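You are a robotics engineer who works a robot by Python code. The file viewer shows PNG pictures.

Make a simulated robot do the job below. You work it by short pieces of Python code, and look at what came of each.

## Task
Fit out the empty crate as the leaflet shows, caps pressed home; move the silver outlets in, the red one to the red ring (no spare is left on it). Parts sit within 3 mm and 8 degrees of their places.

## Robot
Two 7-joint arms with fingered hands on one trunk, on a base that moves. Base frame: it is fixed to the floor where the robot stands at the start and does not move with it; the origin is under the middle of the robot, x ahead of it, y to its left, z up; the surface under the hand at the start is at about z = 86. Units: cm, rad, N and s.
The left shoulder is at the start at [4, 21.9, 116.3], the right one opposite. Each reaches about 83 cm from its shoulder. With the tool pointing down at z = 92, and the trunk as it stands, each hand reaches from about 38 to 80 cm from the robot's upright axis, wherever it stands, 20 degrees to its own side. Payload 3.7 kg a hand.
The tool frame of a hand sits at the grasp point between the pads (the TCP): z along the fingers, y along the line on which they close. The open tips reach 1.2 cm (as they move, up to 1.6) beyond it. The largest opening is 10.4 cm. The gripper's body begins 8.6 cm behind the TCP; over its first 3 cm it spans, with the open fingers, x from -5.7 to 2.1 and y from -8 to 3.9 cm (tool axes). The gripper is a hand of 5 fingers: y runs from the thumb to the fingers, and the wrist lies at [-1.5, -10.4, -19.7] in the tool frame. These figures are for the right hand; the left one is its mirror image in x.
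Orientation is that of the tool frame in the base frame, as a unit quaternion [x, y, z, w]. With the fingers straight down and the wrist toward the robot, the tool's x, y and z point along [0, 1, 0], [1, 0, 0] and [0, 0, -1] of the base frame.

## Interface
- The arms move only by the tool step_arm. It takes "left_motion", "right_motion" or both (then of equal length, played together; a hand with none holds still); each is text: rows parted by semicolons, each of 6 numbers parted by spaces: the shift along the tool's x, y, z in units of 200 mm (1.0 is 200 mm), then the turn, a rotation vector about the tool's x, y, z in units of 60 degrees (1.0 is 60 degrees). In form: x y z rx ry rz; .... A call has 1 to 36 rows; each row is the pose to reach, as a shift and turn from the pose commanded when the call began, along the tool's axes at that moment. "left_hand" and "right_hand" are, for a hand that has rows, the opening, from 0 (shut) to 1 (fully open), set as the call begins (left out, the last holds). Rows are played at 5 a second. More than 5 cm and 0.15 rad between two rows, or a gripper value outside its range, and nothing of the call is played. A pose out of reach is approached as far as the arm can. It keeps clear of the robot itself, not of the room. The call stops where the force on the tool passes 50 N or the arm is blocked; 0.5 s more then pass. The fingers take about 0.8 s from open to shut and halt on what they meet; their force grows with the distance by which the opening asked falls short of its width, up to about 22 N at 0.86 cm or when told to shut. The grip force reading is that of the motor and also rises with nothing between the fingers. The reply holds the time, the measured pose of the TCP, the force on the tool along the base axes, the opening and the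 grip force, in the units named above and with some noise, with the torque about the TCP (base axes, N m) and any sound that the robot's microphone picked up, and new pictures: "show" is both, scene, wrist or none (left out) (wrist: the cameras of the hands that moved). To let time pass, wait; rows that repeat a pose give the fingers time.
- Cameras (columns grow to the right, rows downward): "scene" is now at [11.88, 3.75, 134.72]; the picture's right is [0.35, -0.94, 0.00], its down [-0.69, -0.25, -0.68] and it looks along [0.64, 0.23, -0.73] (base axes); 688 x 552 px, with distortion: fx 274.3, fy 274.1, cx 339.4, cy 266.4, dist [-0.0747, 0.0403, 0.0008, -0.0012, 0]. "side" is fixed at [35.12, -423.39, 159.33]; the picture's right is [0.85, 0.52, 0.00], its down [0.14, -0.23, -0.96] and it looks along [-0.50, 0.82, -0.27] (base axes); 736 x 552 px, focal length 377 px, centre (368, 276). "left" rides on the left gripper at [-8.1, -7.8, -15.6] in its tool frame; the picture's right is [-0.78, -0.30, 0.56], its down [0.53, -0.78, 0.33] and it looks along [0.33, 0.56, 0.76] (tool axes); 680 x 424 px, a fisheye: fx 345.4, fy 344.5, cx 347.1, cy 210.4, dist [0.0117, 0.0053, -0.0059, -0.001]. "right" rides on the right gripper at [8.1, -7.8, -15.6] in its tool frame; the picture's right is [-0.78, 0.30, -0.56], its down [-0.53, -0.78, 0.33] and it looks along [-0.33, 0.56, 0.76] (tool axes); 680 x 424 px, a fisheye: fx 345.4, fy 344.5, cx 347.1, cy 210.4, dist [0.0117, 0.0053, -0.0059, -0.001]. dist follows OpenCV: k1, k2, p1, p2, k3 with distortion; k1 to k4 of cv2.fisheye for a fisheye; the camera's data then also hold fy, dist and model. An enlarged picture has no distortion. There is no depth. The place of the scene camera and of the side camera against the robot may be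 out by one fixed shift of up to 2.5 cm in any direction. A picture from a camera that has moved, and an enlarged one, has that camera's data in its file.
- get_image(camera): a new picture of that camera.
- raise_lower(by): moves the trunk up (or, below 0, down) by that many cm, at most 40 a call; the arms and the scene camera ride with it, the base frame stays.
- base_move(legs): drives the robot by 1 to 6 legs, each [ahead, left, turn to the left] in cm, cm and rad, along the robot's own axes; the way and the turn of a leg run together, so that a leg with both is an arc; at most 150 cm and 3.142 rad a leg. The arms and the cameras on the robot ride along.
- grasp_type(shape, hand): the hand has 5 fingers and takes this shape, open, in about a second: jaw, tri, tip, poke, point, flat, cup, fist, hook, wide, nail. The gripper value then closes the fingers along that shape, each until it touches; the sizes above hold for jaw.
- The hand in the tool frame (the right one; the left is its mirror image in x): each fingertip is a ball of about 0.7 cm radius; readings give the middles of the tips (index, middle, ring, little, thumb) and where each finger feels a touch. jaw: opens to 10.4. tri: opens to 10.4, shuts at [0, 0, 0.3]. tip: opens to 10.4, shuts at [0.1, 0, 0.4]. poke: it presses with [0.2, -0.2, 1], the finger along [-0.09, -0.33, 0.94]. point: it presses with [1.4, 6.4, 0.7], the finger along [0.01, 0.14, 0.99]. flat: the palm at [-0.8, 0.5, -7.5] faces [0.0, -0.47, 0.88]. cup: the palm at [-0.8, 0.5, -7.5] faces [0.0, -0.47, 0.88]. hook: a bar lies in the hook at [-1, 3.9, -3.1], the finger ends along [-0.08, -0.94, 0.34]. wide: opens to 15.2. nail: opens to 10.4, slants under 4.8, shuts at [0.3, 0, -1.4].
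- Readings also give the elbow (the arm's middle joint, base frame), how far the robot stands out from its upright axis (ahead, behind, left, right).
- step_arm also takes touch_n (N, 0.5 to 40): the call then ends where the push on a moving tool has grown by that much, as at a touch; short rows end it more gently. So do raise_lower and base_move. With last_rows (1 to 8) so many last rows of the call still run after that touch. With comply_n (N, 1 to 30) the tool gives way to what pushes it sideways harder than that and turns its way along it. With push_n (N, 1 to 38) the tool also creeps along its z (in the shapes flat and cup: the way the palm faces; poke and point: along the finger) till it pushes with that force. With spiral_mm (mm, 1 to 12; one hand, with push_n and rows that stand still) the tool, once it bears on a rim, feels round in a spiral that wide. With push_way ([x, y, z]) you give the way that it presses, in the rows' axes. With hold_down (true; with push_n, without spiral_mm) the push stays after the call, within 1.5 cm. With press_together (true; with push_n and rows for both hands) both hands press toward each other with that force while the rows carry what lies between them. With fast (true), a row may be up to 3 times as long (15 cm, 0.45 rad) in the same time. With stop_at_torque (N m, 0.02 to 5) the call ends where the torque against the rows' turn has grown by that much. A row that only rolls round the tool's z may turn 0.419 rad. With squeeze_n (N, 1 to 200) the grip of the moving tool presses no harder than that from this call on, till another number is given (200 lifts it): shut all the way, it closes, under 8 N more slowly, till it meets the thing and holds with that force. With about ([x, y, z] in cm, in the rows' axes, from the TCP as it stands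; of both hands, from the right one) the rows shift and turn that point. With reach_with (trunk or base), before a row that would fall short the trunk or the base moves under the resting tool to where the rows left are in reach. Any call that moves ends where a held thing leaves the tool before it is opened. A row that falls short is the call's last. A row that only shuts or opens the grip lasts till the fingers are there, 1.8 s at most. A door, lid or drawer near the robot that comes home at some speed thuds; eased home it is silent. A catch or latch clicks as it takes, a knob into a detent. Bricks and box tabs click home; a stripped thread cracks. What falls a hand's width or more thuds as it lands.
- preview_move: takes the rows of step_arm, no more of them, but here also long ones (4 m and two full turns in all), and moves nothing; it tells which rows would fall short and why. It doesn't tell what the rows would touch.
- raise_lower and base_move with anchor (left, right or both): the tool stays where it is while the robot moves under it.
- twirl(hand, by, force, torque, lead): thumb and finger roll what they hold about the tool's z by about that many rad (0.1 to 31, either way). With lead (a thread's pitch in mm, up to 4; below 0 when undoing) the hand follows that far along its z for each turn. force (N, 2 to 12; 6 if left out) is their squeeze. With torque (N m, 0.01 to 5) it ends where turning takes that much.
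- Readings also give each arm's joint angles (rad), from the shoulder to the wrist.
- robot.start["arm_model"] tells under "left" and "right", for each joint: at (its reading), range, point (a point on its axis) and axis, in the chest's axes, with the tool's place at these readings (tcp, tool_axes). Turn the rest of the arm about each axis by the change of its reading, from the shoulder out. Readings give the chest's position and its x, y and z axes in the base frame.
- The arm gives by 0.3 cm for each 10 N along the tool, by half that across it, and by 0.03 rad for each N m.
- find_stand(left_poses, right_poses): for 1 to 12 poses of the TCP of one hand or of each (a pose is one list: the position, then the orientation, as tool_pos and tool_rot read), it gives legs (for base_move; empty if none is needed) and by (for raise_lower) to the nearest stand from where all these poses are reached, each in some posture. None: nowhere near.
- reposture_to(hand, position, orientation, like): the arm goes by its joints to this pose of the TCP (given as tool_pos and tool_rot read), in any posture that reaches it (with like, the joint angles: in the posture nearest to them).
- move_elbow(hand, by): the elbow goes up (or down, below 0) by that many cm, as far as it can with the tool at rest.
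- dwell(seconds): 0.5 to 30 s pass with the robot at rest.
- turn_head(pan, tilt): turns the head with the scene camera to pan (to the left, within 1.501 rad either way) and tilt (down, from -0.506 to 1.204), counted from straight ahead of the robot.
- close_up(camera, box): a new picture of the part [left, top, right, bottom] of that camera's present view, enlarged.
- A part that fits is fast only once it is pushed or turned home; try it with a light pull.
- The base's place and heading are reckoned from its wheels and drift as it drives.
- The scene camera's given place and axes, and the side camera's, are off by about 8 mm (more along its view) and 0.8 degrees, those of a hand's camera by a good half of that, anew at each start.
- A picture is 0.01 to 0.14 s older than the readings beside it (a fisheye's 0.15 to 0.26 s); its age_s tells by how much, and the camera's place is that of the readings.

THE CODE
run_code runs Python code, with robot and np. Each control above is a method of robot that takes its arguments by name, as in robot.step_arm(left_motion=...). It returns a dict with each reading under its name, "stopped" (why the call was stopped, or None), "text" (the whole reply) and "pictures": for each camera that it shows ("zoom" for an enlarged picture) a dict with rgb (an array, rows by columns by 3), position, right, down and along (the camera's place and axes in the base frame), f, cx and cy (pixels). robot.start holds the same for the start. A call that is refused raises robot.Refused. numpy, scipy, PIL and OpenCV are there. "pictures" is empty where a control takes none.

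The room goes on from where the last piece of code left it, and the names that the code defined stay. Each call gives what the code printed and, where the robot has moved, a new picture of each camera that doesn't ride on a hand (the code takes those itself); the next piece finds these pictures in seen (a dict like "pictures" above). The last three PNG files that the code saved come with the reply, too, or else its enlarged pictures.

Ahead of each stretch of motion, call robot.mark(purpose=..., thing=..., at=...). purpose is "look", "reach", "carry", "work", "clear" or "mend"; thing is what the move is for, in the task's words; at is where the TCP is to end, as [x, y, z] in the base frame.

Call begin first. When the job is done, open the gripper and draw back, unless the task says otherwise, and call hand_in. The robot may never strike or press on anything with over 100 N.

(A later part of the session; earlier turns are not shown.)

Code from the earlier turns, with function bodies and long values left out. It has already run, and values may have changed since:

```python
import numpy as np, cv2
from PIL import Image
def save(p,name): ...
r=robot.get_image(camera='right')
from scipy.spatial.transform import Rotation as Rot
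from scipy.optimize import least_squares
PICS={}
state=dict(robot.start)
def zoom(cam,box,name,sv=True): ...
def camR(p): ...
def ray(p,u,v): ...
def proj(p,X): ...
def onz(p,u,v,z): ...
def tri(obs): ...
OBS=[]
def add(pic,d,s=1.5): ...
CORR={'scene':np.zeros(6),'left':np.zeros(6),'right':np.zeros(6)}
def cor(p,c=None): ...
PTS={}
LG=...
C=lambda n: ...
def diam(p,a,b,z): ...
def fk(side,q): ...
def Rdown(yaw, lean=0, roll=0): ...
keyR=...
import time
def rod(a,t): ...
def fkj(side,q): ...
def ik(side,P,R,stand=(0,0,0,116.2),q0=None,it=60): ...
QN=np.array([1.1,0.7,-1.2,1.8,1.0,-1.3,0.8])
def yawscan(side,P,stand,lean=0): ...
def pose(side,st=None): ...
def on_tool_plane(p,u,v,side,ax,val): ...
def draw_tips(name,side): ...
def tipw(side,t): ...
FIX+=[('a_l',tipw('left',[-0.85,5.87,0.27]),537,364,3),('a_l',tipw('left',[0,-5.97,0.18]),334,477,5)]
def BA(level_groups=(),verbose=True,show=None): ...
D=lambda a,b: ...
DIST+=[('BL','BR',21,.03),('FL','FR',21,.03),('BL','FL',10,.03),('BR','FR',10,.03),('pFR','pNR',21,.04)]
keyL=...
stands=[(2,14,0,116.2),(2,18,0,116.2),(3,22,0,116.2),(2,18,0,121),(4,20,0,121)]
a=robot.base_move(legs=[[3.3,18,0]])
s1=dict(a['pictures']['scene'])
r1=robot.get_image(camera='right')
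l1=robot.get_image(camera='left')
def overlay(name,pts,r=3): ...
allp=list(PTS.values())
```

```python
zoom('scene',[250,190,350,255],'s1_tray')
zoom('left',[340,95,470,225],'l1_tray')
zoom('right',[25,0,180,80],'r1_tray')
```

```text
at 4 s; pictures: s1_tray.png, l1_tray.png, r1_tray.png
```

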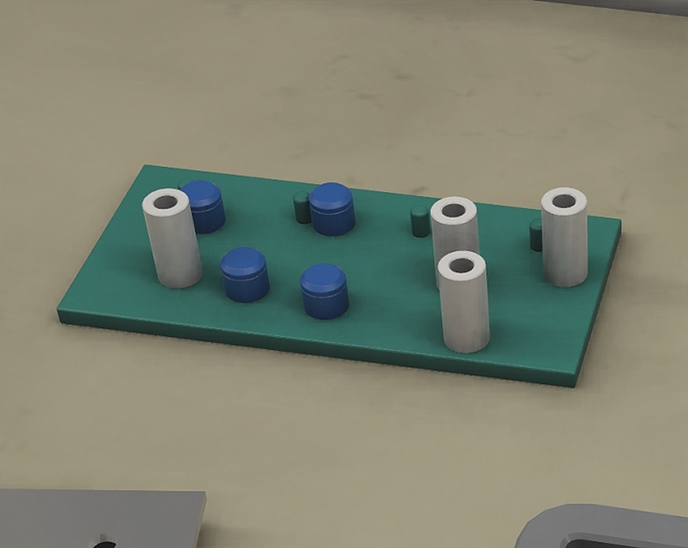

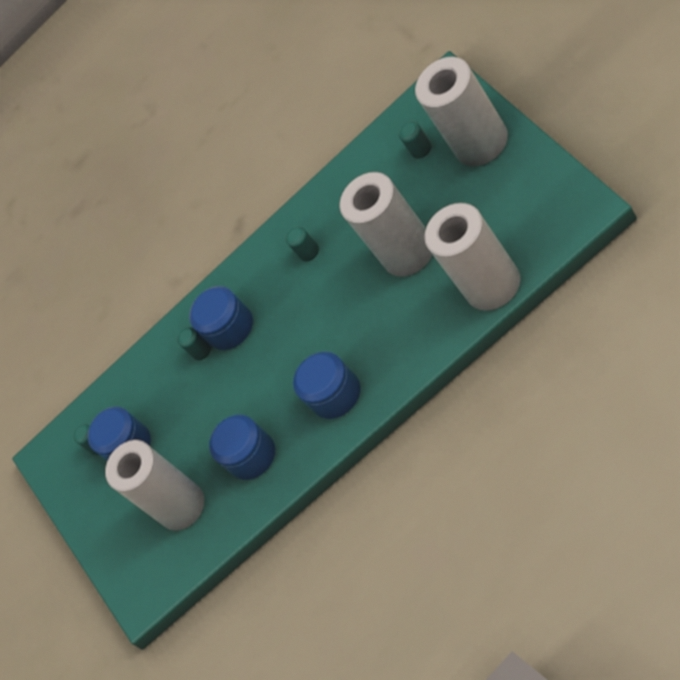

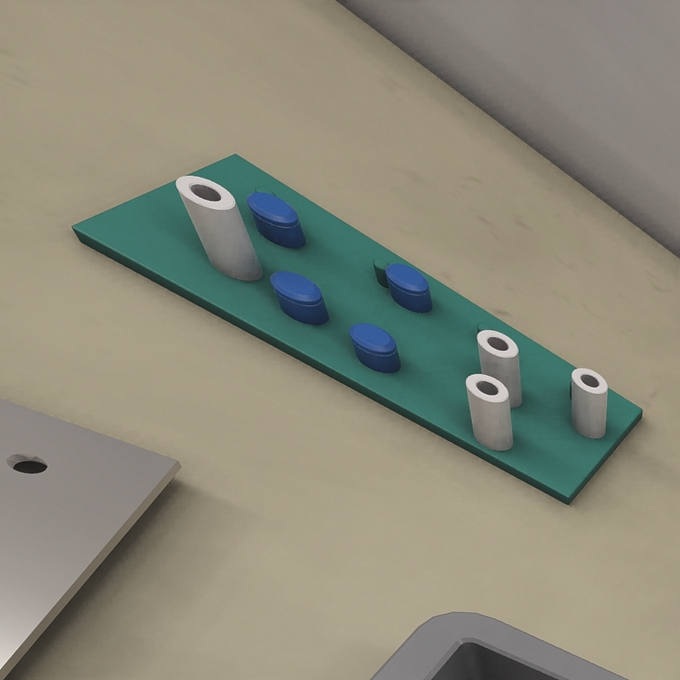

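```python
zoom('scene',[320,265,470,365],'s1_crate')
zoom('left',[555,55,680,250],'l1_crate')
zoom('right',[45,160,305,375],'r1_crate')
```

```text
at 4 s; pictures: s1_crate.png, l1_crate.png, r1_crate.png
```

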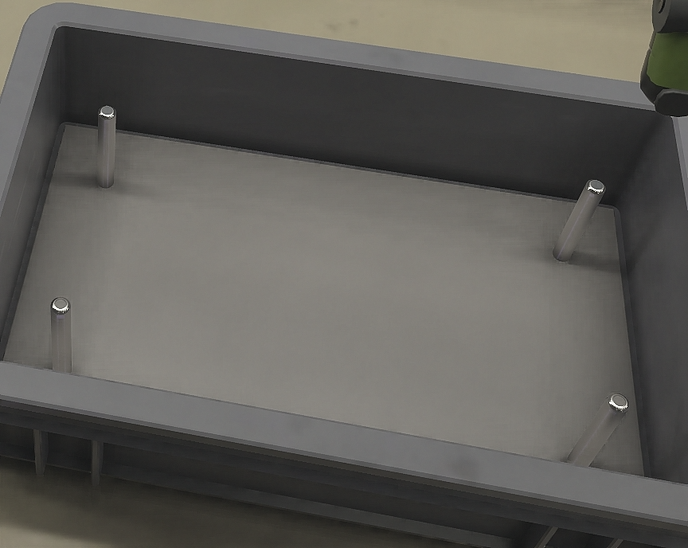

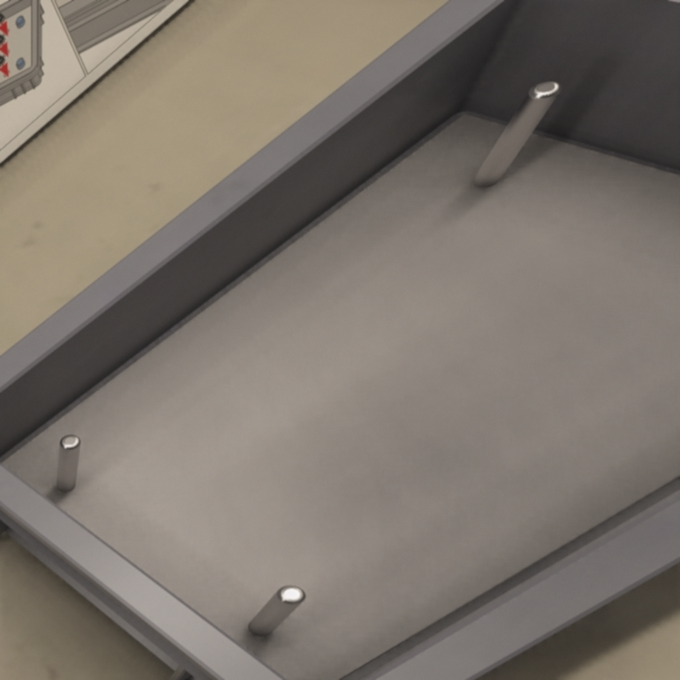

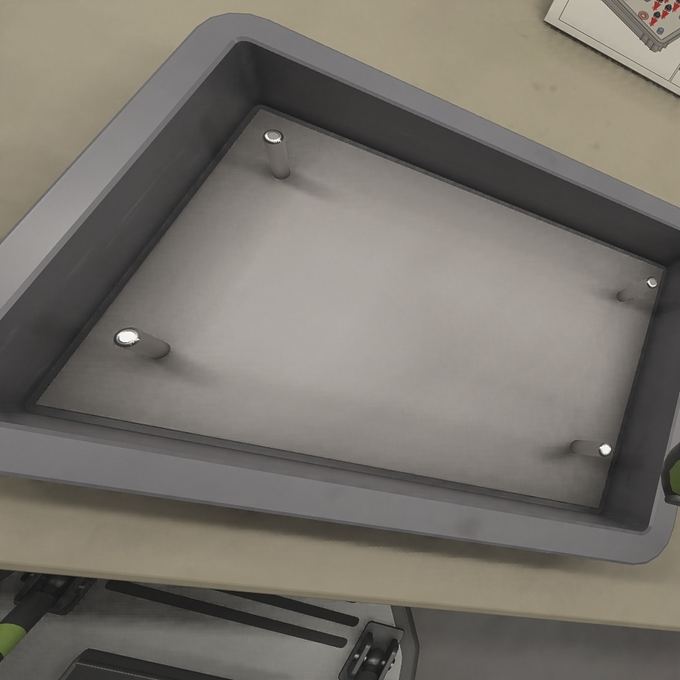

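```python
zoom('scene',[160,245,290,365],'s1_plate')
zoom('left',[365,210,595,424],'l1_plate')
zoom('scene',[540,260,688,350],'s1_src')
```

```text
at 4 s; pictures: s1_plate.png, l1_plate.png, s1_src.png
```

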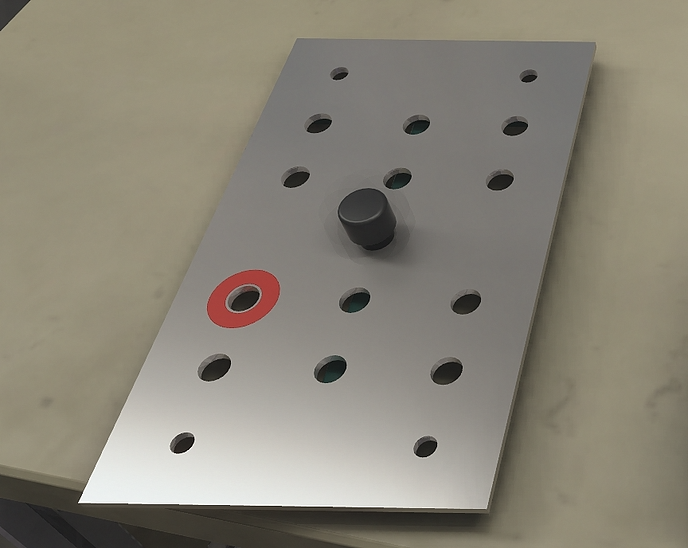

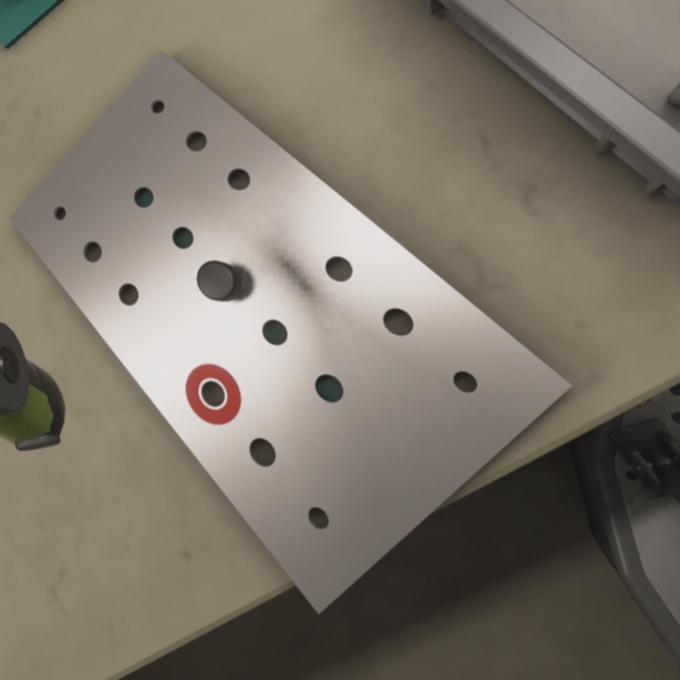

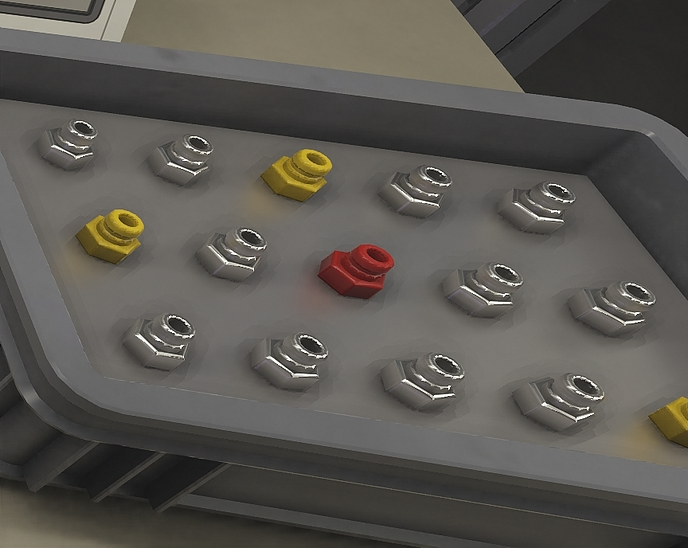

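```python
for k,p in PICS.items():
    p['epoch']=1 if (k.startswith(('s1','l1','r1'))) else 0
add('s1_tray',{'sA':(166,202),'sB':(453.5,210.5),'sC':(462,265.5),'sD':(564,200.5),'tBL':(145,165),'tBR':(621,220),'tFR':(575,375.5),'tFL':(57.5,310),'c3':(243.5,258),'c4':(323,274.5),'c2':(331,192.5),'c1':(200.5,190.5)})
add('l1_tray',{'sA':(129.5,465),'sB':(366.5,197),'sC':(453.5,229.5),'sD':(442.5,81.5),'tBL':(12.5,459),'tFR':(631,207),'tFL':(134,643),'c3':(233,438),'c4':(317.5,374.5),'c2':(213.5,308.5),'c1':(110,428.5)},2)
add('r1_tray',{'sA':(205.5,192.5),'sB':(497.5,344),'sC':(487,388),'sD':(589.5,380.5),'tBL':(236,154),'tBR':(643,409),'tFR':(567,496),'tFL':(72,228.5),'c3':(296,284),'c4':(373,335),'c2':(407.5,275),'c1':(273,205)},1.5)
add('s1_crate',{'BL':(107.5,111),'BR':(596.5,186),'FL':(60.5,303.5),'FR':(619,401)},1)
add('l1_crate',{'BL':(70,440.5),'BR':(544.5,89),'FL':(292,594.5)},1.2)
add('r1_crate',{'BL':(273,136),'BR':(652.5,282.5),'FL':(126.5,337),'FR':(605.5,449.5)},0.8)
add('s1_plate',{'pFL':(339.5,73.5),'pFR':(528.5,76),'pNL':(182,443),'pNR':(425.5,446.5),'ph00':(319,123.5),'ph01':(416.5,124.5),'ph02':(515,125.5),'ph10':(295.5,177),'ph11':(397.5,178.5),'ph12':(500,180),'ph20':(243.5,298.5),'ph21':(354.5,300),'ph22':(466,302),'ph30':(214.5,367.5),'ph31':(330.5,369),'ph32':(446.5,371),'pcFR':(596,42.5),'pcNR':(488,509),'pcFL':(297,38.5),'pcNL':(78,502.5),'knob':(361.5,205)},1)
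add('l1_plate',{'pFL':(60,213),'pFR':(157.5,106.5),'pNL':(318,518),'pNR':(465,382),'ph00':(92.5,251.5),'ph01':(143.5,197.5),'ph02':(196.5,141),'ph10':(128.5,294),'ph11':(183,237.5),'ph12':(239,179),'ph20':(213,394),'ph21':(274.5,332.5),'ph22':(339,268.5),'ph30':(262.5,452),'ph31':(329,388),'ph32':(398.5,321.5),'pcNR':(571,385),'pcFL':(11,217),'pcNL':(319,613.5),'knob':(215,279.5)},1)
add('s_plate',{'pFL':(376,83.5),'pNL':(147.5,430),'knob':(362,201)})
add('s_tray',{'sA':(179,212)})
add('s1_src',{'o00':(83,129),'o01':(198,143.5),'o02':(315,158.5),'o03':(435.5,175),'o04':(558,191),'o10':(126.5,218.5),'o11':(250,236.5),'o12':(376,254),'o13':(505.5,272.5),'o14':(637.5,292),'o20':(178,324),'o21':(310.5,344),'o22':(447,364),'o23':(585,384)})
EP={0:np.zeros(6)}; SHOT={}
def shot(p): return (p['cam'],p.get('epoch',1))+tuple(np.round(p['position'],2))
def cor(p,c=None,e=None,sh=None):
    if c is None: c=CORR[p['cam']]
    if sh is None: sh=SHOT.get(shot(p),np.zeros(6))
    c=c+sh
    R=p.setdefault('R0',camR(p)); q=dict(p)
    pos=np.array(p['position'],float)+R@c[:3]; R2=R@cv2.Rodrigues(c[3:])[0]
    if p.get('epoch',1)==0:
        if e is None: e=EP[0]
        E=cv2.Rodrigues(e[3:])[0]; pos=E@pos+e[:3]; R2=E@R2
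    q['position']=pos; q['right'],q['down'],q['along']=R2[:,0],R2[:,1],R2[:,2]
    return q
from scipy.sparse import lil_matrix
def BA(level_groups=None,verbose=True,show=None):
    level_groups=level_groups or LG
    cnt={}
    for o in OBS: cnt.setdefault(o[1],set()).add(shot(PICS[o[0]]))
    names=sorted(k for k,v in cnt.items() if len(v)>1); ni={n:i for i,n in enumerate(names)}
    obs=[o for o in OBS if o[1] in ni]
    X0=np.array([PTS[n] if n in PTS else tri([(cor(PICS[o[0]]),o[2],o[3]) for o in obs if o[1]==n])[0] for n in names])
    cams=['scene','left','right']; pics=sorted({o[0] for o in obs})
    shots=sorted({shot(PICS[pn]) for pn in pics}); si={s_:i for i,s_ in enumerate(shots)}
    n0=24+6*len(shots)
    x0=np.r_[np.concatenate([CORR[c] for c in cams]),EP[0],np.concatenate([SHOT.get(s_,np.zeros(6)) for s_ in shots]),X0.ravel()]
    G={pn:([ni[o[1]] for o in obs if o[0]==pn],np.array([[o[2],o[3]] for o in obs if o[0]==pn]),np.array([[o[4]] for o in obs if o[0]==pn])) for pn in pics}
    lab=[(o[0],o[1]) for pn in pics for o in obs if o[0]==pn]
    def res(x):
        Cc={c:x[6*i:6*i+6] for i,c in enumerate(cams)}; e=x[18:24]; sh=x[24:n0].reshape(-1,6); X=x[n0:].reshape(-1,3); r=[]
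        for pn in pics:
            p=PICS[pn]; q=cor(p,Cc[p['cam']],e,sh[si[shot(p)]]); ii,uv,sg=G[pn]
            r.append(((proj(q,X[ii])-uv)/sg).ravel())
        r.append(Cc['scene']/np.r_[[1.6]*3,[0.008]*3])
        for c in cams[1:]: r.append(Cc[c]/np.r_[0.3,0.3,0.4,[0.005]*3])
        r.append(e/np.r_[.5,.5,.03,.001,.001,.01]); r.append((sh/np.r_[[0.03]*3,[0.0008]*3]).ravel())
        for g in level_groups:
            ii=[ni[n] for n in g if n in ni]
            if ii: zz=X[ii,2]; r.append((zz-zz.mean())/0.03)
        for a,b,d,sg in DIST:
            if a in ni and b in ni: r.append([(np.linalg.norm(X[ni[a]]-X[ni[b]])-d)/sg])
        for pn,Xw,u,v,sg in FIX: r.append((proj(cor(PICS[pn],Cc[PICS[pn]['cam']],np.zeros(6),np.zeros(6)),Xw)[0]-[u,v])/sg)
        return np.concatenate(r)
    s=least_squares(res,x0,x_scale='jac',max_nfev=8)
    for i,c in enumerate(cams): CORR[c]=s.x[6*i:6*i+6]
    EP[0]=s.x[18:24]
    for s_,i in si.items(): SHOT[s_]=s.x[24+6*i:30+6*i]
    for n,X in zip(names,s.x[n0:].reshape(-1,3)): PTS[n]=X
    cov=np.linalg.inv(s.jac.T@s.jac); sd=np.sqrt(np.diag(cov))
    if verbose:
        rr=np.linalg.norm(s.fun[:2*len(lab)].reshape(-1,2),axis=1)
        print('rms',np.sqrt(np.mean(s.fun**2)),'worst',[(lab[i],round(rr[i],1)) for i in np.argsort(-rr)[:4]],'fix',s.fun[-2*len(FIX):],'ep',EP[0])
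        for i,c in enumerate(cams): print(c,CORR[c][:3],np.degrees(CORR[c][3:]),sd[6*i:6*i+3],np.degrees(sd[6*i+3:6*i+6]))
        for i,n in enumerate(names):
            if show is None or n in show: print(n,PTS[n],sd[n0+3*i:n0+3+3*i])
    return s
LG=[['BL','BR','FL','FR'],['o%d%d'%(i,j) for i in range(3) for j in range(5)],['sA','sB','sC','sD'],['c1','c2','c3','c4'],['tBR','tFR','tFL','tBL'],['pFR','pNR','pFL','pNL','pcFR','pcNR','pcFL','pcNL']+['ph%d%d'%(i,j) for i in range(4) for j in range(3)]]
t=time.time();s=BA();print(time.time()-t)
```

```text
rms 0.40493951904999265 worst [(('r1_tray', 'tFR'), np.float64(1.8)), (('r_src', 'o13'), np.float64(1.7)), (('l_tray', 'tFR'), np.float64(1.3)), (('l_src', 'o10'), np.float64(1.3))] fix [ 0.68  -0.101  1.193  0.403 -1.05   0.091  0.01  -0.19   0.912 -0.486 -0.236  0.268 -0.611  0.231] ep [ 0.15  -0.038  0.007  0.     0.     0.002]
scene [ 2.077  1.556 -0.6  ] [ 0.146  0.251 -0.001] [0.123 0.098 0.086] [0.116 0.126 0.107]
left [ 0.466 -0.253  0.02 ] [-0.199 -0.102 -0.37 ] [0.068 0.073 0.093] [0.138 0.115 0.108]
right [-0.161 -0.086  0.032] [-0.579 -0.047 -0.259] [0.078 0.078 0.093] [0.151 0.135 0.118]
BL [47.935 30.381 92.209] [0.078 0.066 0.096]
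BR [51.242  9.653 92.215] [0.093 0.07  0.097]
FL [38.048 28.83  92.225] [0.076 0.068 0.098]
FR [41.36   8.092 92.223] [0.093 0.07  0.099]
c1 [68.526 57.006 88.609] [0.152 0.116 0.137]
c2 [70.249 51.887 88.612] [0.153 0.108 0.138]
c3 [65.143 53.23  88.609] [0.139 0.104 0.137]
c4 [65.32  49.819 88.608] [0.136 0.098 0.137]
knob [38.694 52.151 90.147] [0.098 0.095 0.139]
o00 [ 63.764 -10.666  93.075] [0.162 0.104 0.145]
o01 [ 64.409 -15.059  93.07 ] [0.172 0.116 0.145]
o02 [ 65.21  -19.481  93.077] [0.179 0.124 0.145]
o03 [ 65.935 -23.951  93.07 ] [0.186 0.134 0.146]
o04 [ 66.668 -28.374  93.072] [0.194 0.144 0.146]
o10 [ 58.852 -11.453  93.07 ] [0.149 0.101 0.145]
o11 [ 59.566 -15.868  93.072] [0.157 0.109 0.145]
o12 [ 60.304 -20.287  93.076] [0.166 0.119 0.145]
o13 [ 61.073 -24.732  93.073] [0.175 0.13  0.146]
o14 [ 61.737 -29.168  93.075] [0.189 0.142 0.146]
o20 [ 53.964 -12.268  93.071] [0.14  0.1   0.145]
o21 [ 54.678 -16.684  93.076] [0.149 0.108 0.144]
o22 [ 55.412 -21.117  93.077] [0.158 0.118 0.145]
o23 [ 56.164 -25.551  93.07 ] [0.173 0.13  0.145]
o24 [ 56.851 -29.875  93.081] [0.185 0.142 0.146]
pFL [46.949 60.336 87.763] [0.117 0.097 0.108]
pFR [50.252 50.906 87.768] [0.098 0.077 0.105]
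pNL [27.109 53.391 87.757] [0.097 0.09  0.108]
pNR [30.421 43.953 87.759] [0.087 0.079 0.107]
pcFL [48.358 64.064 87.766] [0.125 0.105 0.108]
pcFR [53.722 48.822 87.764] [0.119 0.089 0.108]
pcNL [23.637 55.443 87.762] [0.102 0.096 0.108]
pcNR [29.019 40.142 87.745] [0.084 0.079 0.106]
ph00 [43.657 59.157 87.76 ] [0.112 0.094 0.108]
ph01 [45.304 54.459 87.761] [0.105 0.085 0.108]
ph02 [46.954 49.729 87.766] [0.102 0.079 0.108]
ph10 [40.344 58.019 87.761] [0.107 0.092 0.108]
ph11 [41.986 53.295 87.762] [0.103 0.085 0.108]
ph12 [43.637 48.572 87.762] [0.097 0.077 0.107]
ph20 [33.703 55.706 87.765] [0.099 0.088 0.108]
ph21 [35.368 50.995 87.762] [0.095 0.083 0.108]
ph22 [37.026 46.257 87.763] [0.089 0.076 0.107]
ph30 [30.419 54.537 87.759] [0.097 0.088 0.108]
ph31 [32.072 49.821 87.762] [0.093 0.084 0.108]
ph32 [33.719 45.103 87.764] [0.087 0.077 0.107]
sA [65.008 56.214 90.649] [0.132 0.107 0.125]
sB [68.448 45.477 90.653] [0.128 0.091 0.125]
sC [65.383 43.832 90.653] [0.119 0.085 0.125]
sD [70.512 41.709 90.655] [0.131 0.09  0.125]
tBL [71.39  61.575 86.899] [0.165 0.131 0.136]
tBR [74.934 40.938 86.896] [0.16  0.103 0.136]
tFL [61.537 59.862 86.899] [0.134 0.115 0.135]
tFR [65.022 39.2   86.897] [0.125 0.084 0.134]
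1.844959020614624
at 4 s; pictures: none, as the robot has not moved
```

```python
from scipy.spatial.transform import Slerp
def quat(R): return [float(x) for x in Rot.from_matrix(R).as_quat()]
def rows_from(side,poses):
    P0,R0=pose(side); out=[]
    for P,R in poses:
        d=R0.T@(np.array(P)-P0)/20; rv=Rot.from_matrix(R0.T@R).as_rotvec()/(np.pi/3)
        out.append(' '.join('%.5f'%x for x in np.r_[d,rv]))
    return '; '.join(out)
def path(side,wps,Rend=None,vmax=4.0,wmax=0.125,blend=4.0,n=None,rot_span=(0,1),nmin=2):
    """smooth path from the present pose through rounded waypoints; the turn is spread over rot_span"""
    P0,R0=pose(side); Rend=R0 if Rend is None else Rend
    W=[P0]+[np.array(w,float) for w in wps]; pts=[W[0]]
    for i in range(1,len(W)-1):
        a,b=W[i-1]-W[i],W[i+1]-W[i]; la,lb=np.linalg.norm(a),np.linalg.norm(b)
        ra,rb=min(blend,la*(0.5 if i>1 else 0.7)),min(blend,lb*(0.5 if i<len(W)-2 else 0.9))
        A,B=W[i]+a/la*ra,W[i]+b/lb*rb
        for t in np.linspace(0,1,15): pts.append((1-t)**2*A+2*t*(1-t)*W[i]+t*t*B)
    pts.append(W[-1]); pts=np.array(pts)
    sarc=np.r_[0,np.cumsum(np.linalg.norm(np.diff(pts,axis=0),axis=1))+1e-9*np.arange(1,len(pts))]; Ltot=sarc[-1]
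    rv=Rot.from_matrix(R0.T@Rend).as_rotvec()
    def build(n):
        tt=np.linspace(0,1,n+1)[1:]; ta=0.3
        # trapezoid-like speed profile with soft ends
        g=np.linspace(0,1,401); v=np.minimum(1,np.minimum(g,1-g)/ta); v=np.sin(v*np.pi/2)+0.03; c=np.r_[0,np.cumsum((v[1:]+v[:-1])/2)]; c/=c[-1]
        u=np.interp(tt,g,c); w=np.interp(np.clip((tt-rot_span[0])/(rot_span[1]-rot_span[0]),0,1),g,c)
        Ps=np.c_[[np.interp(u*Ltot,sarc,pts[:,k]) for k in range(3)]].T
        ok=np.diff(np.r_[0,u]).max()*Ltot<=vmax and np.diff(np.r_[0,w]).max()*np.linalg.norm(rv)<=wmax
        return [(p,R0@Rot.from_rotvec(rv*x).as_matrix()) for p,x in zip(Ps,w)],ok
    if n: return build(n)[0]
    for n in range(nmin,37):
        ps,ok=build(n)
        if ok: return ps
    raise ValueError('too long')
def brief(a,side):
    P,R=pose(side); 
    print('t',a.get('time'),side,'pos',P,'yaw %.1f'%np.degrees(np.arctan2(R[1,1],R[0,1])),'zax',R[:,2],'F',a.get(side+'_contact_force'),'w',a.get(side+'_grip_width'),'g',a.get(side+'_grasp_force'),'stopped:',a['stopped'])
    known=('time','left_','right_','trunk travel','robot x','stands out','chest','head pan')
    for ln in a['text'].split('\n'):
        if not ln.startswith(known) or 'touch' in ln.split(':')[0] or 'mean' in ln.split(':')[0]: print('   >',ln)
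def step(side,poses,hand=None,other=None,ohand=None,quiet=False,**kw):
    args={side+'_motion':rows_from(side,poses)}
    if hand is not None: args[side+'_hand']=float(hand)
    o='right' if side=='left' else 'left'
    if other is not None:
        args[o+'_motion']=rows_from(o,other)
        if ohand is not None: args[o+'_hand']=float(ohand)
    a=robot.step_arm(**args,**kw); state.update(a)
    if not quiet: brief(a,side)
    return a
def stand_now():
    c=state['chest position']; return (c[0],c[1],0,c[2])
hover=PTS['sA']+[-1.5,0,8]
q,e,el=ik('left',hover,Rdown(5),stand_now(),QN); print(q,e,el)
ps=path('left',[hover+[0,0,3],hover],Rdown(5)); print(len(ps))
print(robot.preview_move(left_motion=rows_from('left',ps))['text'])
q0=np.array(state['left_joint angles'])
for t in np.linspace(0,1,6):
    p,R,Ps,J=fkj('left',q0+(q-q0)*t); print(p+state['chest position'],R[:,2],Ps[3]+state['chest position'])
```

```text
[ 1.272  0.986 -1.046  1.428  1.078 -1.234  0.475] 0.0006060889404386157 [ 25.711  65.39  111.701]
10
every row is in reach
left fingertips at the last pose, as now bent (base frame): [[69.2, 55.9, 98.5], [69.2, 57.6, 98.4], [62.5, 58.6, 104.3], [62.3, 59.7, 105.0], [57.4, 55.7, 98.6]]
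[ 39.645  51.11  117.135] [ 0.001 -0.    -1.   ] [  6.442  69.198 128.549]
[ 43.483  57.701 115.323] [ 0.078 -0.135 -0.988] [  6.677  71.07  122.415]
[ 47.699  61.606 110.789] [ 0.101 -0.218 -0.971] [  9.339  71.603 116.863]
[ 52.693  62.01  105.313] [ 0.075 -0.238 -0.968] [ 13.968  70.776 112.844]
[ 58.121  59.631 100.791] [ 0.027 -0.171 -0.985] [ 19.755  68.657 111.031]
[63.508 56.213 98.649] [ 0.  0. -1.] [ 25.711  65.39  111.701]
at 4 s; pictures: scene, side
```

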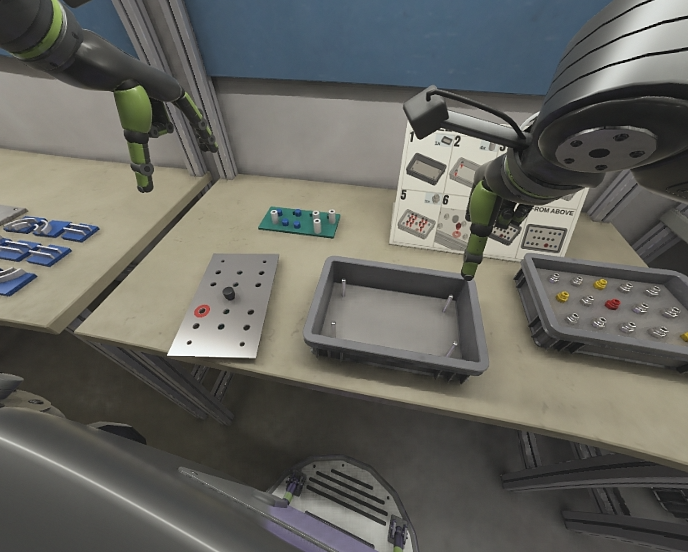

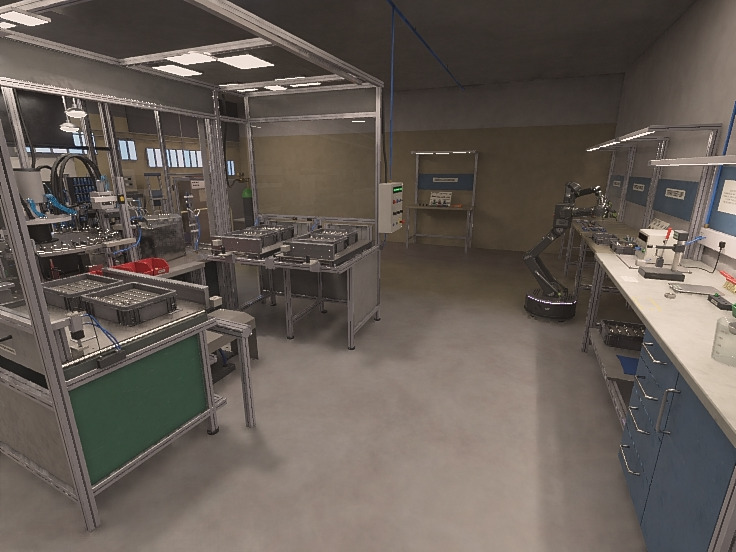

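```python
robot.mark(purpose='reach',thing='spacer',at=[65.0,56.2,90.05])
hover=PTS['sA']+[-0.7,0,8]
a=robot.reposture_to(hand='left',position=[float(x) for x in hover],orientation=quat(Rdown(0)),like=[float(x) for x in q]); state.update(a); brief(a,'left'); print(a['left_joint angles'],a['left_elbow'],a['chest position'])
def native(cam,name):
    g=robot.get_image(camera=cam); PICS[name]=dict(g['pictures'][cam],cam=cam,epoch=1); return PICS[name]
def zoom_at(cam,pts,name,margin=25,minsz=110,sv=True):
    native(cam,name+'_n'); uv=proj(C(name+'_n'),np.array(pts)); H,W=PICS[name+'_n']['rgb'].shape[:2]
    lo=uv.min(0)-margin; hi=uv.max(0)+margin; c=(lo+hi)/2; h=np.maximum((hi-lo)/2,minsz/2 if cam!='scene' else np.array([minsz/2,minsz*0.4]))
    h=np.minimum(h,[W/2,H/2]); c=np.clip(c,h,[W,H]-h)
    p=zoom(cam,[c[0]-h[0],c[1]-h[1],c[0]+h[0],c[1]+h[1]],name,False); p['epoch']=1
    if sv: Image.fromarray(overlay(name,pts)).save(name+'.png')
    return p
tr=['sA','sB','sC','sD','c1','c2','c3','c4']
zoom_at('left',[PTS[k] for k in tr],'l2_tray',margin=30)
print(dict(zip(tr,proj(C('l2_tray'),[PTS[k] for k in tr]))))
save(PICS['l2_tray_n'],'n.png')
```

```text
t 7.6 left pos [64.35 56.22 98.69] yaw 0.0 zax [ 0.    -0.003 -1.   ] F [0.4, -1.2, -0.4] w 10.18 g 0.1 stopped: None
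[1.272, 0.969, -1.019, 1.377, 1.131, -1.218, 0.342] [26.12, 64.71, 111.76] [3.73, 18.04, 116.27]
{'sA': array([114.395, 549.315]), 'sB': array([401.685, 250.147]), 'sC': array([536.356, 303.763]), 'sD': array([492.476, 113.509]), 'c1': array([ 81.191, 472.394]), 'c2': array([193.563, 348.952]), 'c3': array([228.083, 510.208]), 'c4': array([331.681, 448.121])}
at 8 s; pictures: scene, side, l2_tray.png, n.png
```

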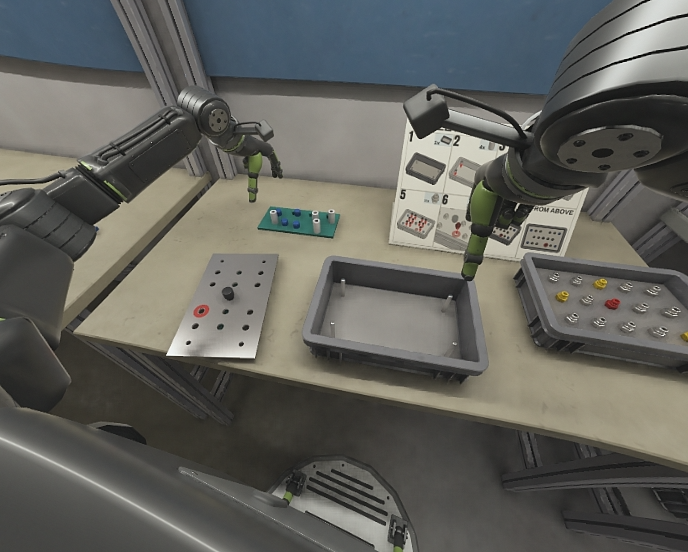

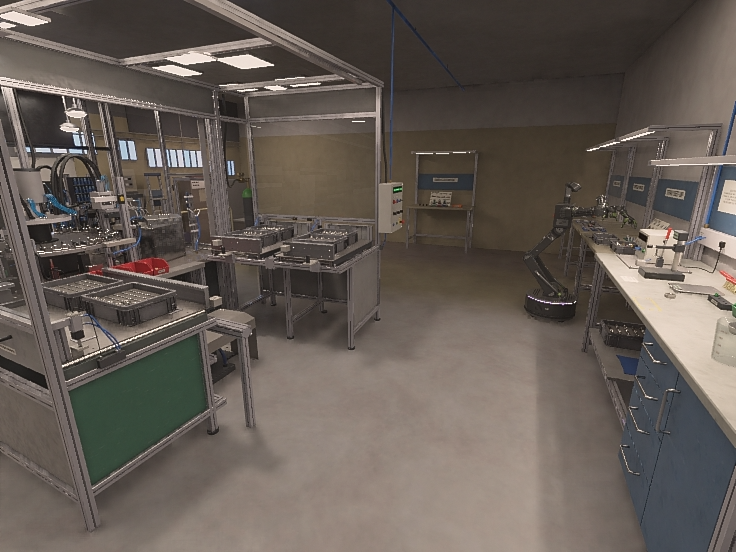

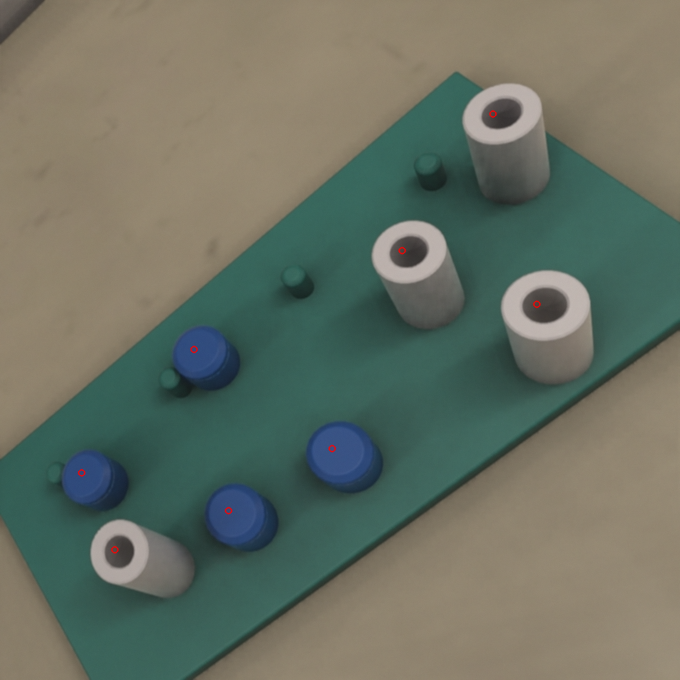

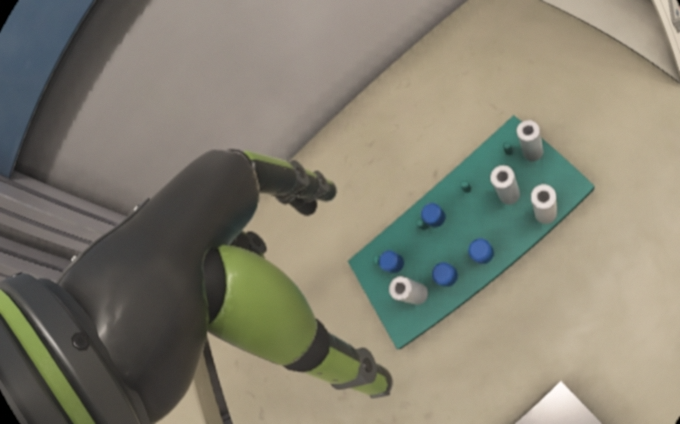

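```python
add('l2_tray',{'sA':(119.5,552),'sB':(409,251.5),'sC':(545.5,305),'sD':(502,113),'c1':(87,476),'c2':(200,351.5),'c3':(234.5,512),'c4':(338.5,450),'tBR':(456,72)},1.5)
s=BA(show=tr+['BL','BR','FL','FR','tBR']); print(SHOT[shot(PICS['l2_tray'])])
p=C('l2_tray')
for k,uv in {'sA':(119.5,552),'sB':(409,251.5),'sC':(545.5,305),'sD':(502,113)}.items(): print(k,onz(p,*uv,PTS[k][2]))
pegs=[onz(p,*uv,88.1) for uv in [(57,473),(171,380),(294,277),(428,164)]]; print(np.array(pegs))
```

```text
rms 0.4150923846784753 worst [(('r1_tray', 'tFR'), np.float64(1.8)), (('r_src', 'o13'), np.float64(1.8)), (('s_tray', 'tFR'), np.float64(1.4)), (('l_tray', 'tFR'), np.float64(1.4))] fix [ 0.708 -0.097  1.181  0.443 -0.665  0.392  0.065 -0.461  0.911 -0.81  -0.274  0.112 -0.597  0.207] ep [ 0.14  -0.03   0.009  0.    -0.     0.002]
scene [ 2.024  1.533 -0.607] [0.076 0.296 0.043] [0.103 0.093 0.085] [0.096 0.093 0.096]
left [ 0.405 -0.268  0.076] [-0.234  0.037 -0.298] [0.059 0.06  0.087] [0.094 0.089 0.1  ]
right [-0.145 -0.107  0.015] [-0.709 -0.104 -0.284] [0.076 0.077 0.091] [0.132 0.122 0.095]
BL [47.858 30.366 92.225] [0.066 0.063 0.094]
BR [51.146  9.639 92.233] [0.082 0.065 0.095]
FL [37.975 28.827 92.247] [0.065 0.067 0.096]
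FR [41.268  8.09  92.243] [0.083 0.068 0.097]
c1 [68.338 56.871 88.663] [0.096 0.081 0.121]
c2 [70.058 51.768 88.665] [0.097 0.073 0.121]
c3 [65.007 53.121 88.659] [0.086 0.072 0.12 ]
c4 [65.182 49.725 88.657] [0.084 0.068 0.119]
sA [64.89  56.117 90.68 ] [0.084 0.075 0.109]
sB [68.308 45.395 90.682] [0.083 0.064 0.108]
sC [65.253 43.754 90.684] [0.077 0.062 0.106]
sD [70.349 41.614 90.693] [0.085 0.064 0.107]
tBR [74.664 40.79  87.004] [0.098 0.069 0.115]
[-0.015 -0.002  0.013  0.    -0.    -0.   ]
sA [64.89  56.128 90.68 ]
sB [68.304 45.403 90.682]
sC [65.254 43.752 90.684]
sD [70.355 41.597 90.693]
[[69.213 58.035 88.1  ]
 [69.994 53.123 88.1  ]
 [70.849 48.205 88.1  ]
 [71.729 43.268 88.1  ]]
at 8 s; pictures: none, as the robot has not moved
```

```python
R=Rdown(0); G=PTS['sA']+[0,0,-0.6]-R@np.array([0,0.06,0])
a=step('left',path('left',[G+[0,0,3],G],R,n=7),hand=0.31)
print(G,a['left_fingertips'])
P,Rm=pose('left')
zoom_at('left',[PTS['sA'],PTS['sA']-[0,0,3.75]],'g1',margin=45)
zoom_at('scene',[PTS['sA'],PTS['sA']-[0,0,3.75]],'g2',margin=25,minsz=80)
```

```text
t 9.4 left pos [64.63 56.19 89.96] yaw -0.0 zax [-0.001 -0.001 -1.   ] F [0.5, 1.0, 0.1] w 3.16 g 0.1 stopped: None
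   > left joints allow a turn about the tool's z of: [1.047, -1.92]
[64.83  56.117 90.08 ] [[-0.87, 2.37, 0.39], [0.96, 2.24, 0.37], [2.54, -0.66, -5.52], [3.63, -0.91, -6.07], [0.04, -2.44, 0.26]]
at 9 s; pictures: scene, side, g1.png, g2.png
```

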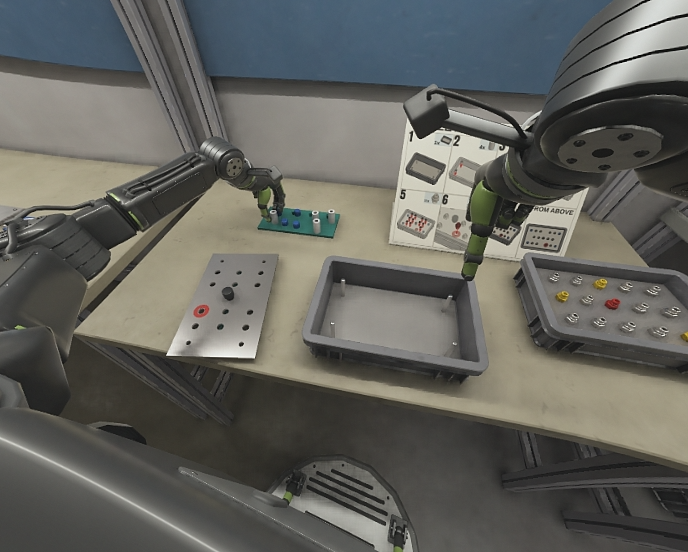

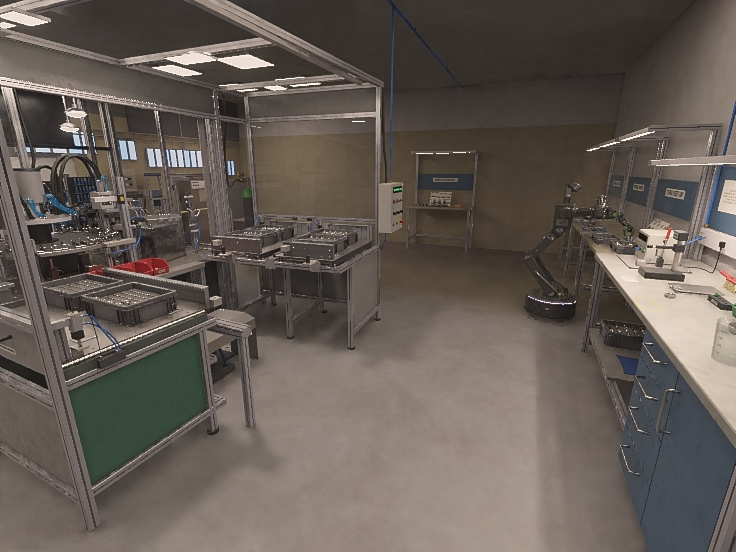

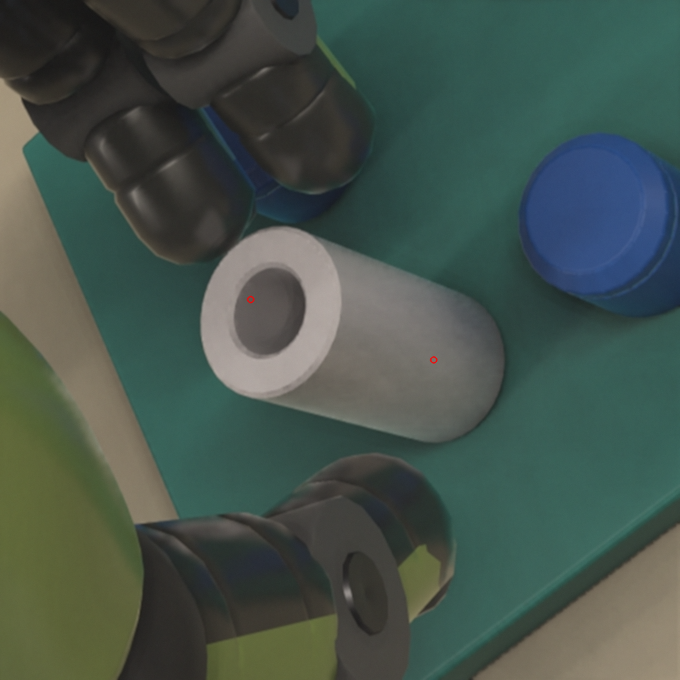

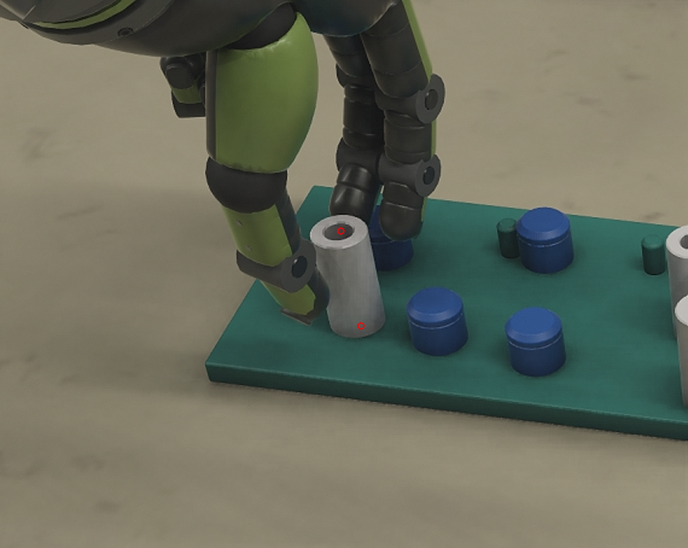

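```python
def tool_from_cam(p,side):
    # tool pose implied by a hand camera's reported pose
    Rc=camR(p); Rt=Rc@CAM_T[side][1].T; return np.array(p['position'])-Rt@CAM_T[side][0],Rt
CAM_T={}
for side,pp in (('left',PICS['l0']),('right',dict(r['pictures']['right']))):
    P_,R_=pose(side,robot.start); CAM_T[side]=(R_.T@(pp['position']-P_),R_.T@camR(pp))
print(CAM_T)
for n in ['l1','l2_tray_n','g1_n','g1']: 
    P_,R_=tool_from_cam(PICS[n],'left'); print(n,P_,R_[:,2])
for i in range(3):
    p=native('left','tmp'); print(tool_from_cam(p,'left')[0],p['position'],p['along'],p['age_s'])
P_,R_=tool_from_cam(PICS['g1'],'left')
print(proj(C('g1'),P_+np.array(state['left_fingertips'])@R_.T), PICS['g1']['f'])
print(a['text'])
print(tri([(C('g1'),270,311),(C('g2'),338,232.5)]), onz(C('g1'),270,311,90.68))
```

```text
{'left': (array([ -8.145,  -7.629, -15.647]), array([[-0.776,  0.534,  0.335],
       [-0.296, -0.778,  0.554],
       [ 0.557,  0.331,  0.762]])), 'right': (array([  7.967,  -8.003, -15.28 ]), array([[-0.776, -0.535, -0.334],
       [ 0.295, -0.777,  0.557],
       [-0.557,  0.333,  0.761]]))}
l1 [ 39.765  51.316 116.896] [-0.    -0.004 -1.   ]
l2_tray_n [64.251 56.22  98.631] [-0.001 -0.003 -1.   ]
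g1_n [64.57  56.082 90.012] [-0.002 -0.003 -1.   ]
g1 [64.57  56.082 90.012] [-0.002 -0.003 -1.   ]
[64.57  56.082 90.012] [ 56.98  47.98 105.7 ] [ 0.552  0.333 -0.764] 0.239
[64.57  56.082 90.012] [ 56.98  47.98 105.7 ] [ 0.552  0.333 -0.764] 0.239
[64.57  56.082 90.012] [ 56.98  47.98 105.7 ] [ 0.552  0.333 -0.764] 0.239
[[ 317.773  119.579]
 [ 197.156  207.666]
 [-282.095  428.653]
 [-419.311  504.96 ]
 [ 379.384  562.712]] 1784.3
time: 9.4
left_tool_pos: [64.63, 56.19, 89.96]
left_tool_rot: [0.707, 0.707, -0.001, 0.0]
left_contact_force: [0.5, 1.0, 0.1]
left_ft_torque: [-0.01, 0.0, 0.0]
left_grip_width: 3.16
left_grasp_force: 0.1
left_shape: tri
left_fingertips: [[-0.87, 2.37, 0.39], [0.96, 2.24, 0.37], [2.54, -0.66, -5.52], [3.63, -0.91, -6.07], [0.04, -2.44, 0.26]]
left_joint angles: [1.108, 0.946, -1.038, 1.335, 1.066, -1.037, 0.36]
left_elbow: [25.52, 64.44, 108.19]
right_tool_pos: [45.47, 12.04, 110.01]
right_tool_rot: [0.707, 0.707, -0.002, 0.0]
right_contact_force: [-0.3, 0.5, 0.7]
right_ft_torque: [-0.01, 0.01, 0.03]
right_grip_width: 10.4
right_grasp_force: 0.0
right_shape: tip
right_fingertips: [[0.04, 5.85, 0.28], [-0.91, -0.39, -4.77], [-2.47, -0.64, -5.47], [-3.62, -0.81, -6.11], [0.05, -6.03, 0.12]]
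right_joint angles: [1.721, 0.503, -1.23, 2.1, 1.23, -1.852, 1.475]
right_elbow: [35.37, -17.84, 121.11]
left joints allow a turn about the tool's z of: [1.047, -1.92]
trunk travel left (down, up): [-40.0, 7.1]
robot x, y, heading: [3.26, 17.85, 0.006]
stands out: [67.4, 34.3, 53.9, 42.3]
chest position: [3.75, 18.03, 116.27]
chest axes: [[1.0, 0.0009, -0.0025], [-0.0009, 1.0, -0.0012], [0.0025, 0.0012, 1.0]]
head pan, tilt: [0.353, 0.824]
(array([64.531, 55.881, 90.893]), [0.06396891068064127, 0.06396891068064676]) [64.654 55.934 90.68 ]
at 9 s; pictures: none, as the robot has not moved
```

```python
a=robot.dwell(seconds=0.5); state.update(a); brief(a,'left'); print(a['left_fingertips'])
zoom_at('left',[PTS['sA'],PTS['sA']-[0,0,3.75]],'g3',margin=45)
print(tool_from_cam(PICS['g3'],'left')[0])
zoom_at('scene',[PTS['sA'],PTS['sA']-[0,0,3.75]],'g4',margin=25,minsz=80)
```

```text
t 9.9 left pos [64.63 56.2  89.96] yaw 0.0 zax [ 0.    -0.003 -1.   ] F [-1.0, -0.1, -0.4] w 3.16 g 0.0 stopped: None
   > left_mean force: [0.09, 0.19, -0.21]
   > right_mean force: [0.15, -0.08, 0.12]
[[-0.87, 2.37, 0.39], [0.96, 2.24, 0.37], [2.54, -0.66, -5.52], [3.63, -0.91, -6.07], [0.04, -2.44, 0.26]]
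[64.571 56.092 90.013]
at 10 s; pictures: scene, side, g3.png, g4.png
```

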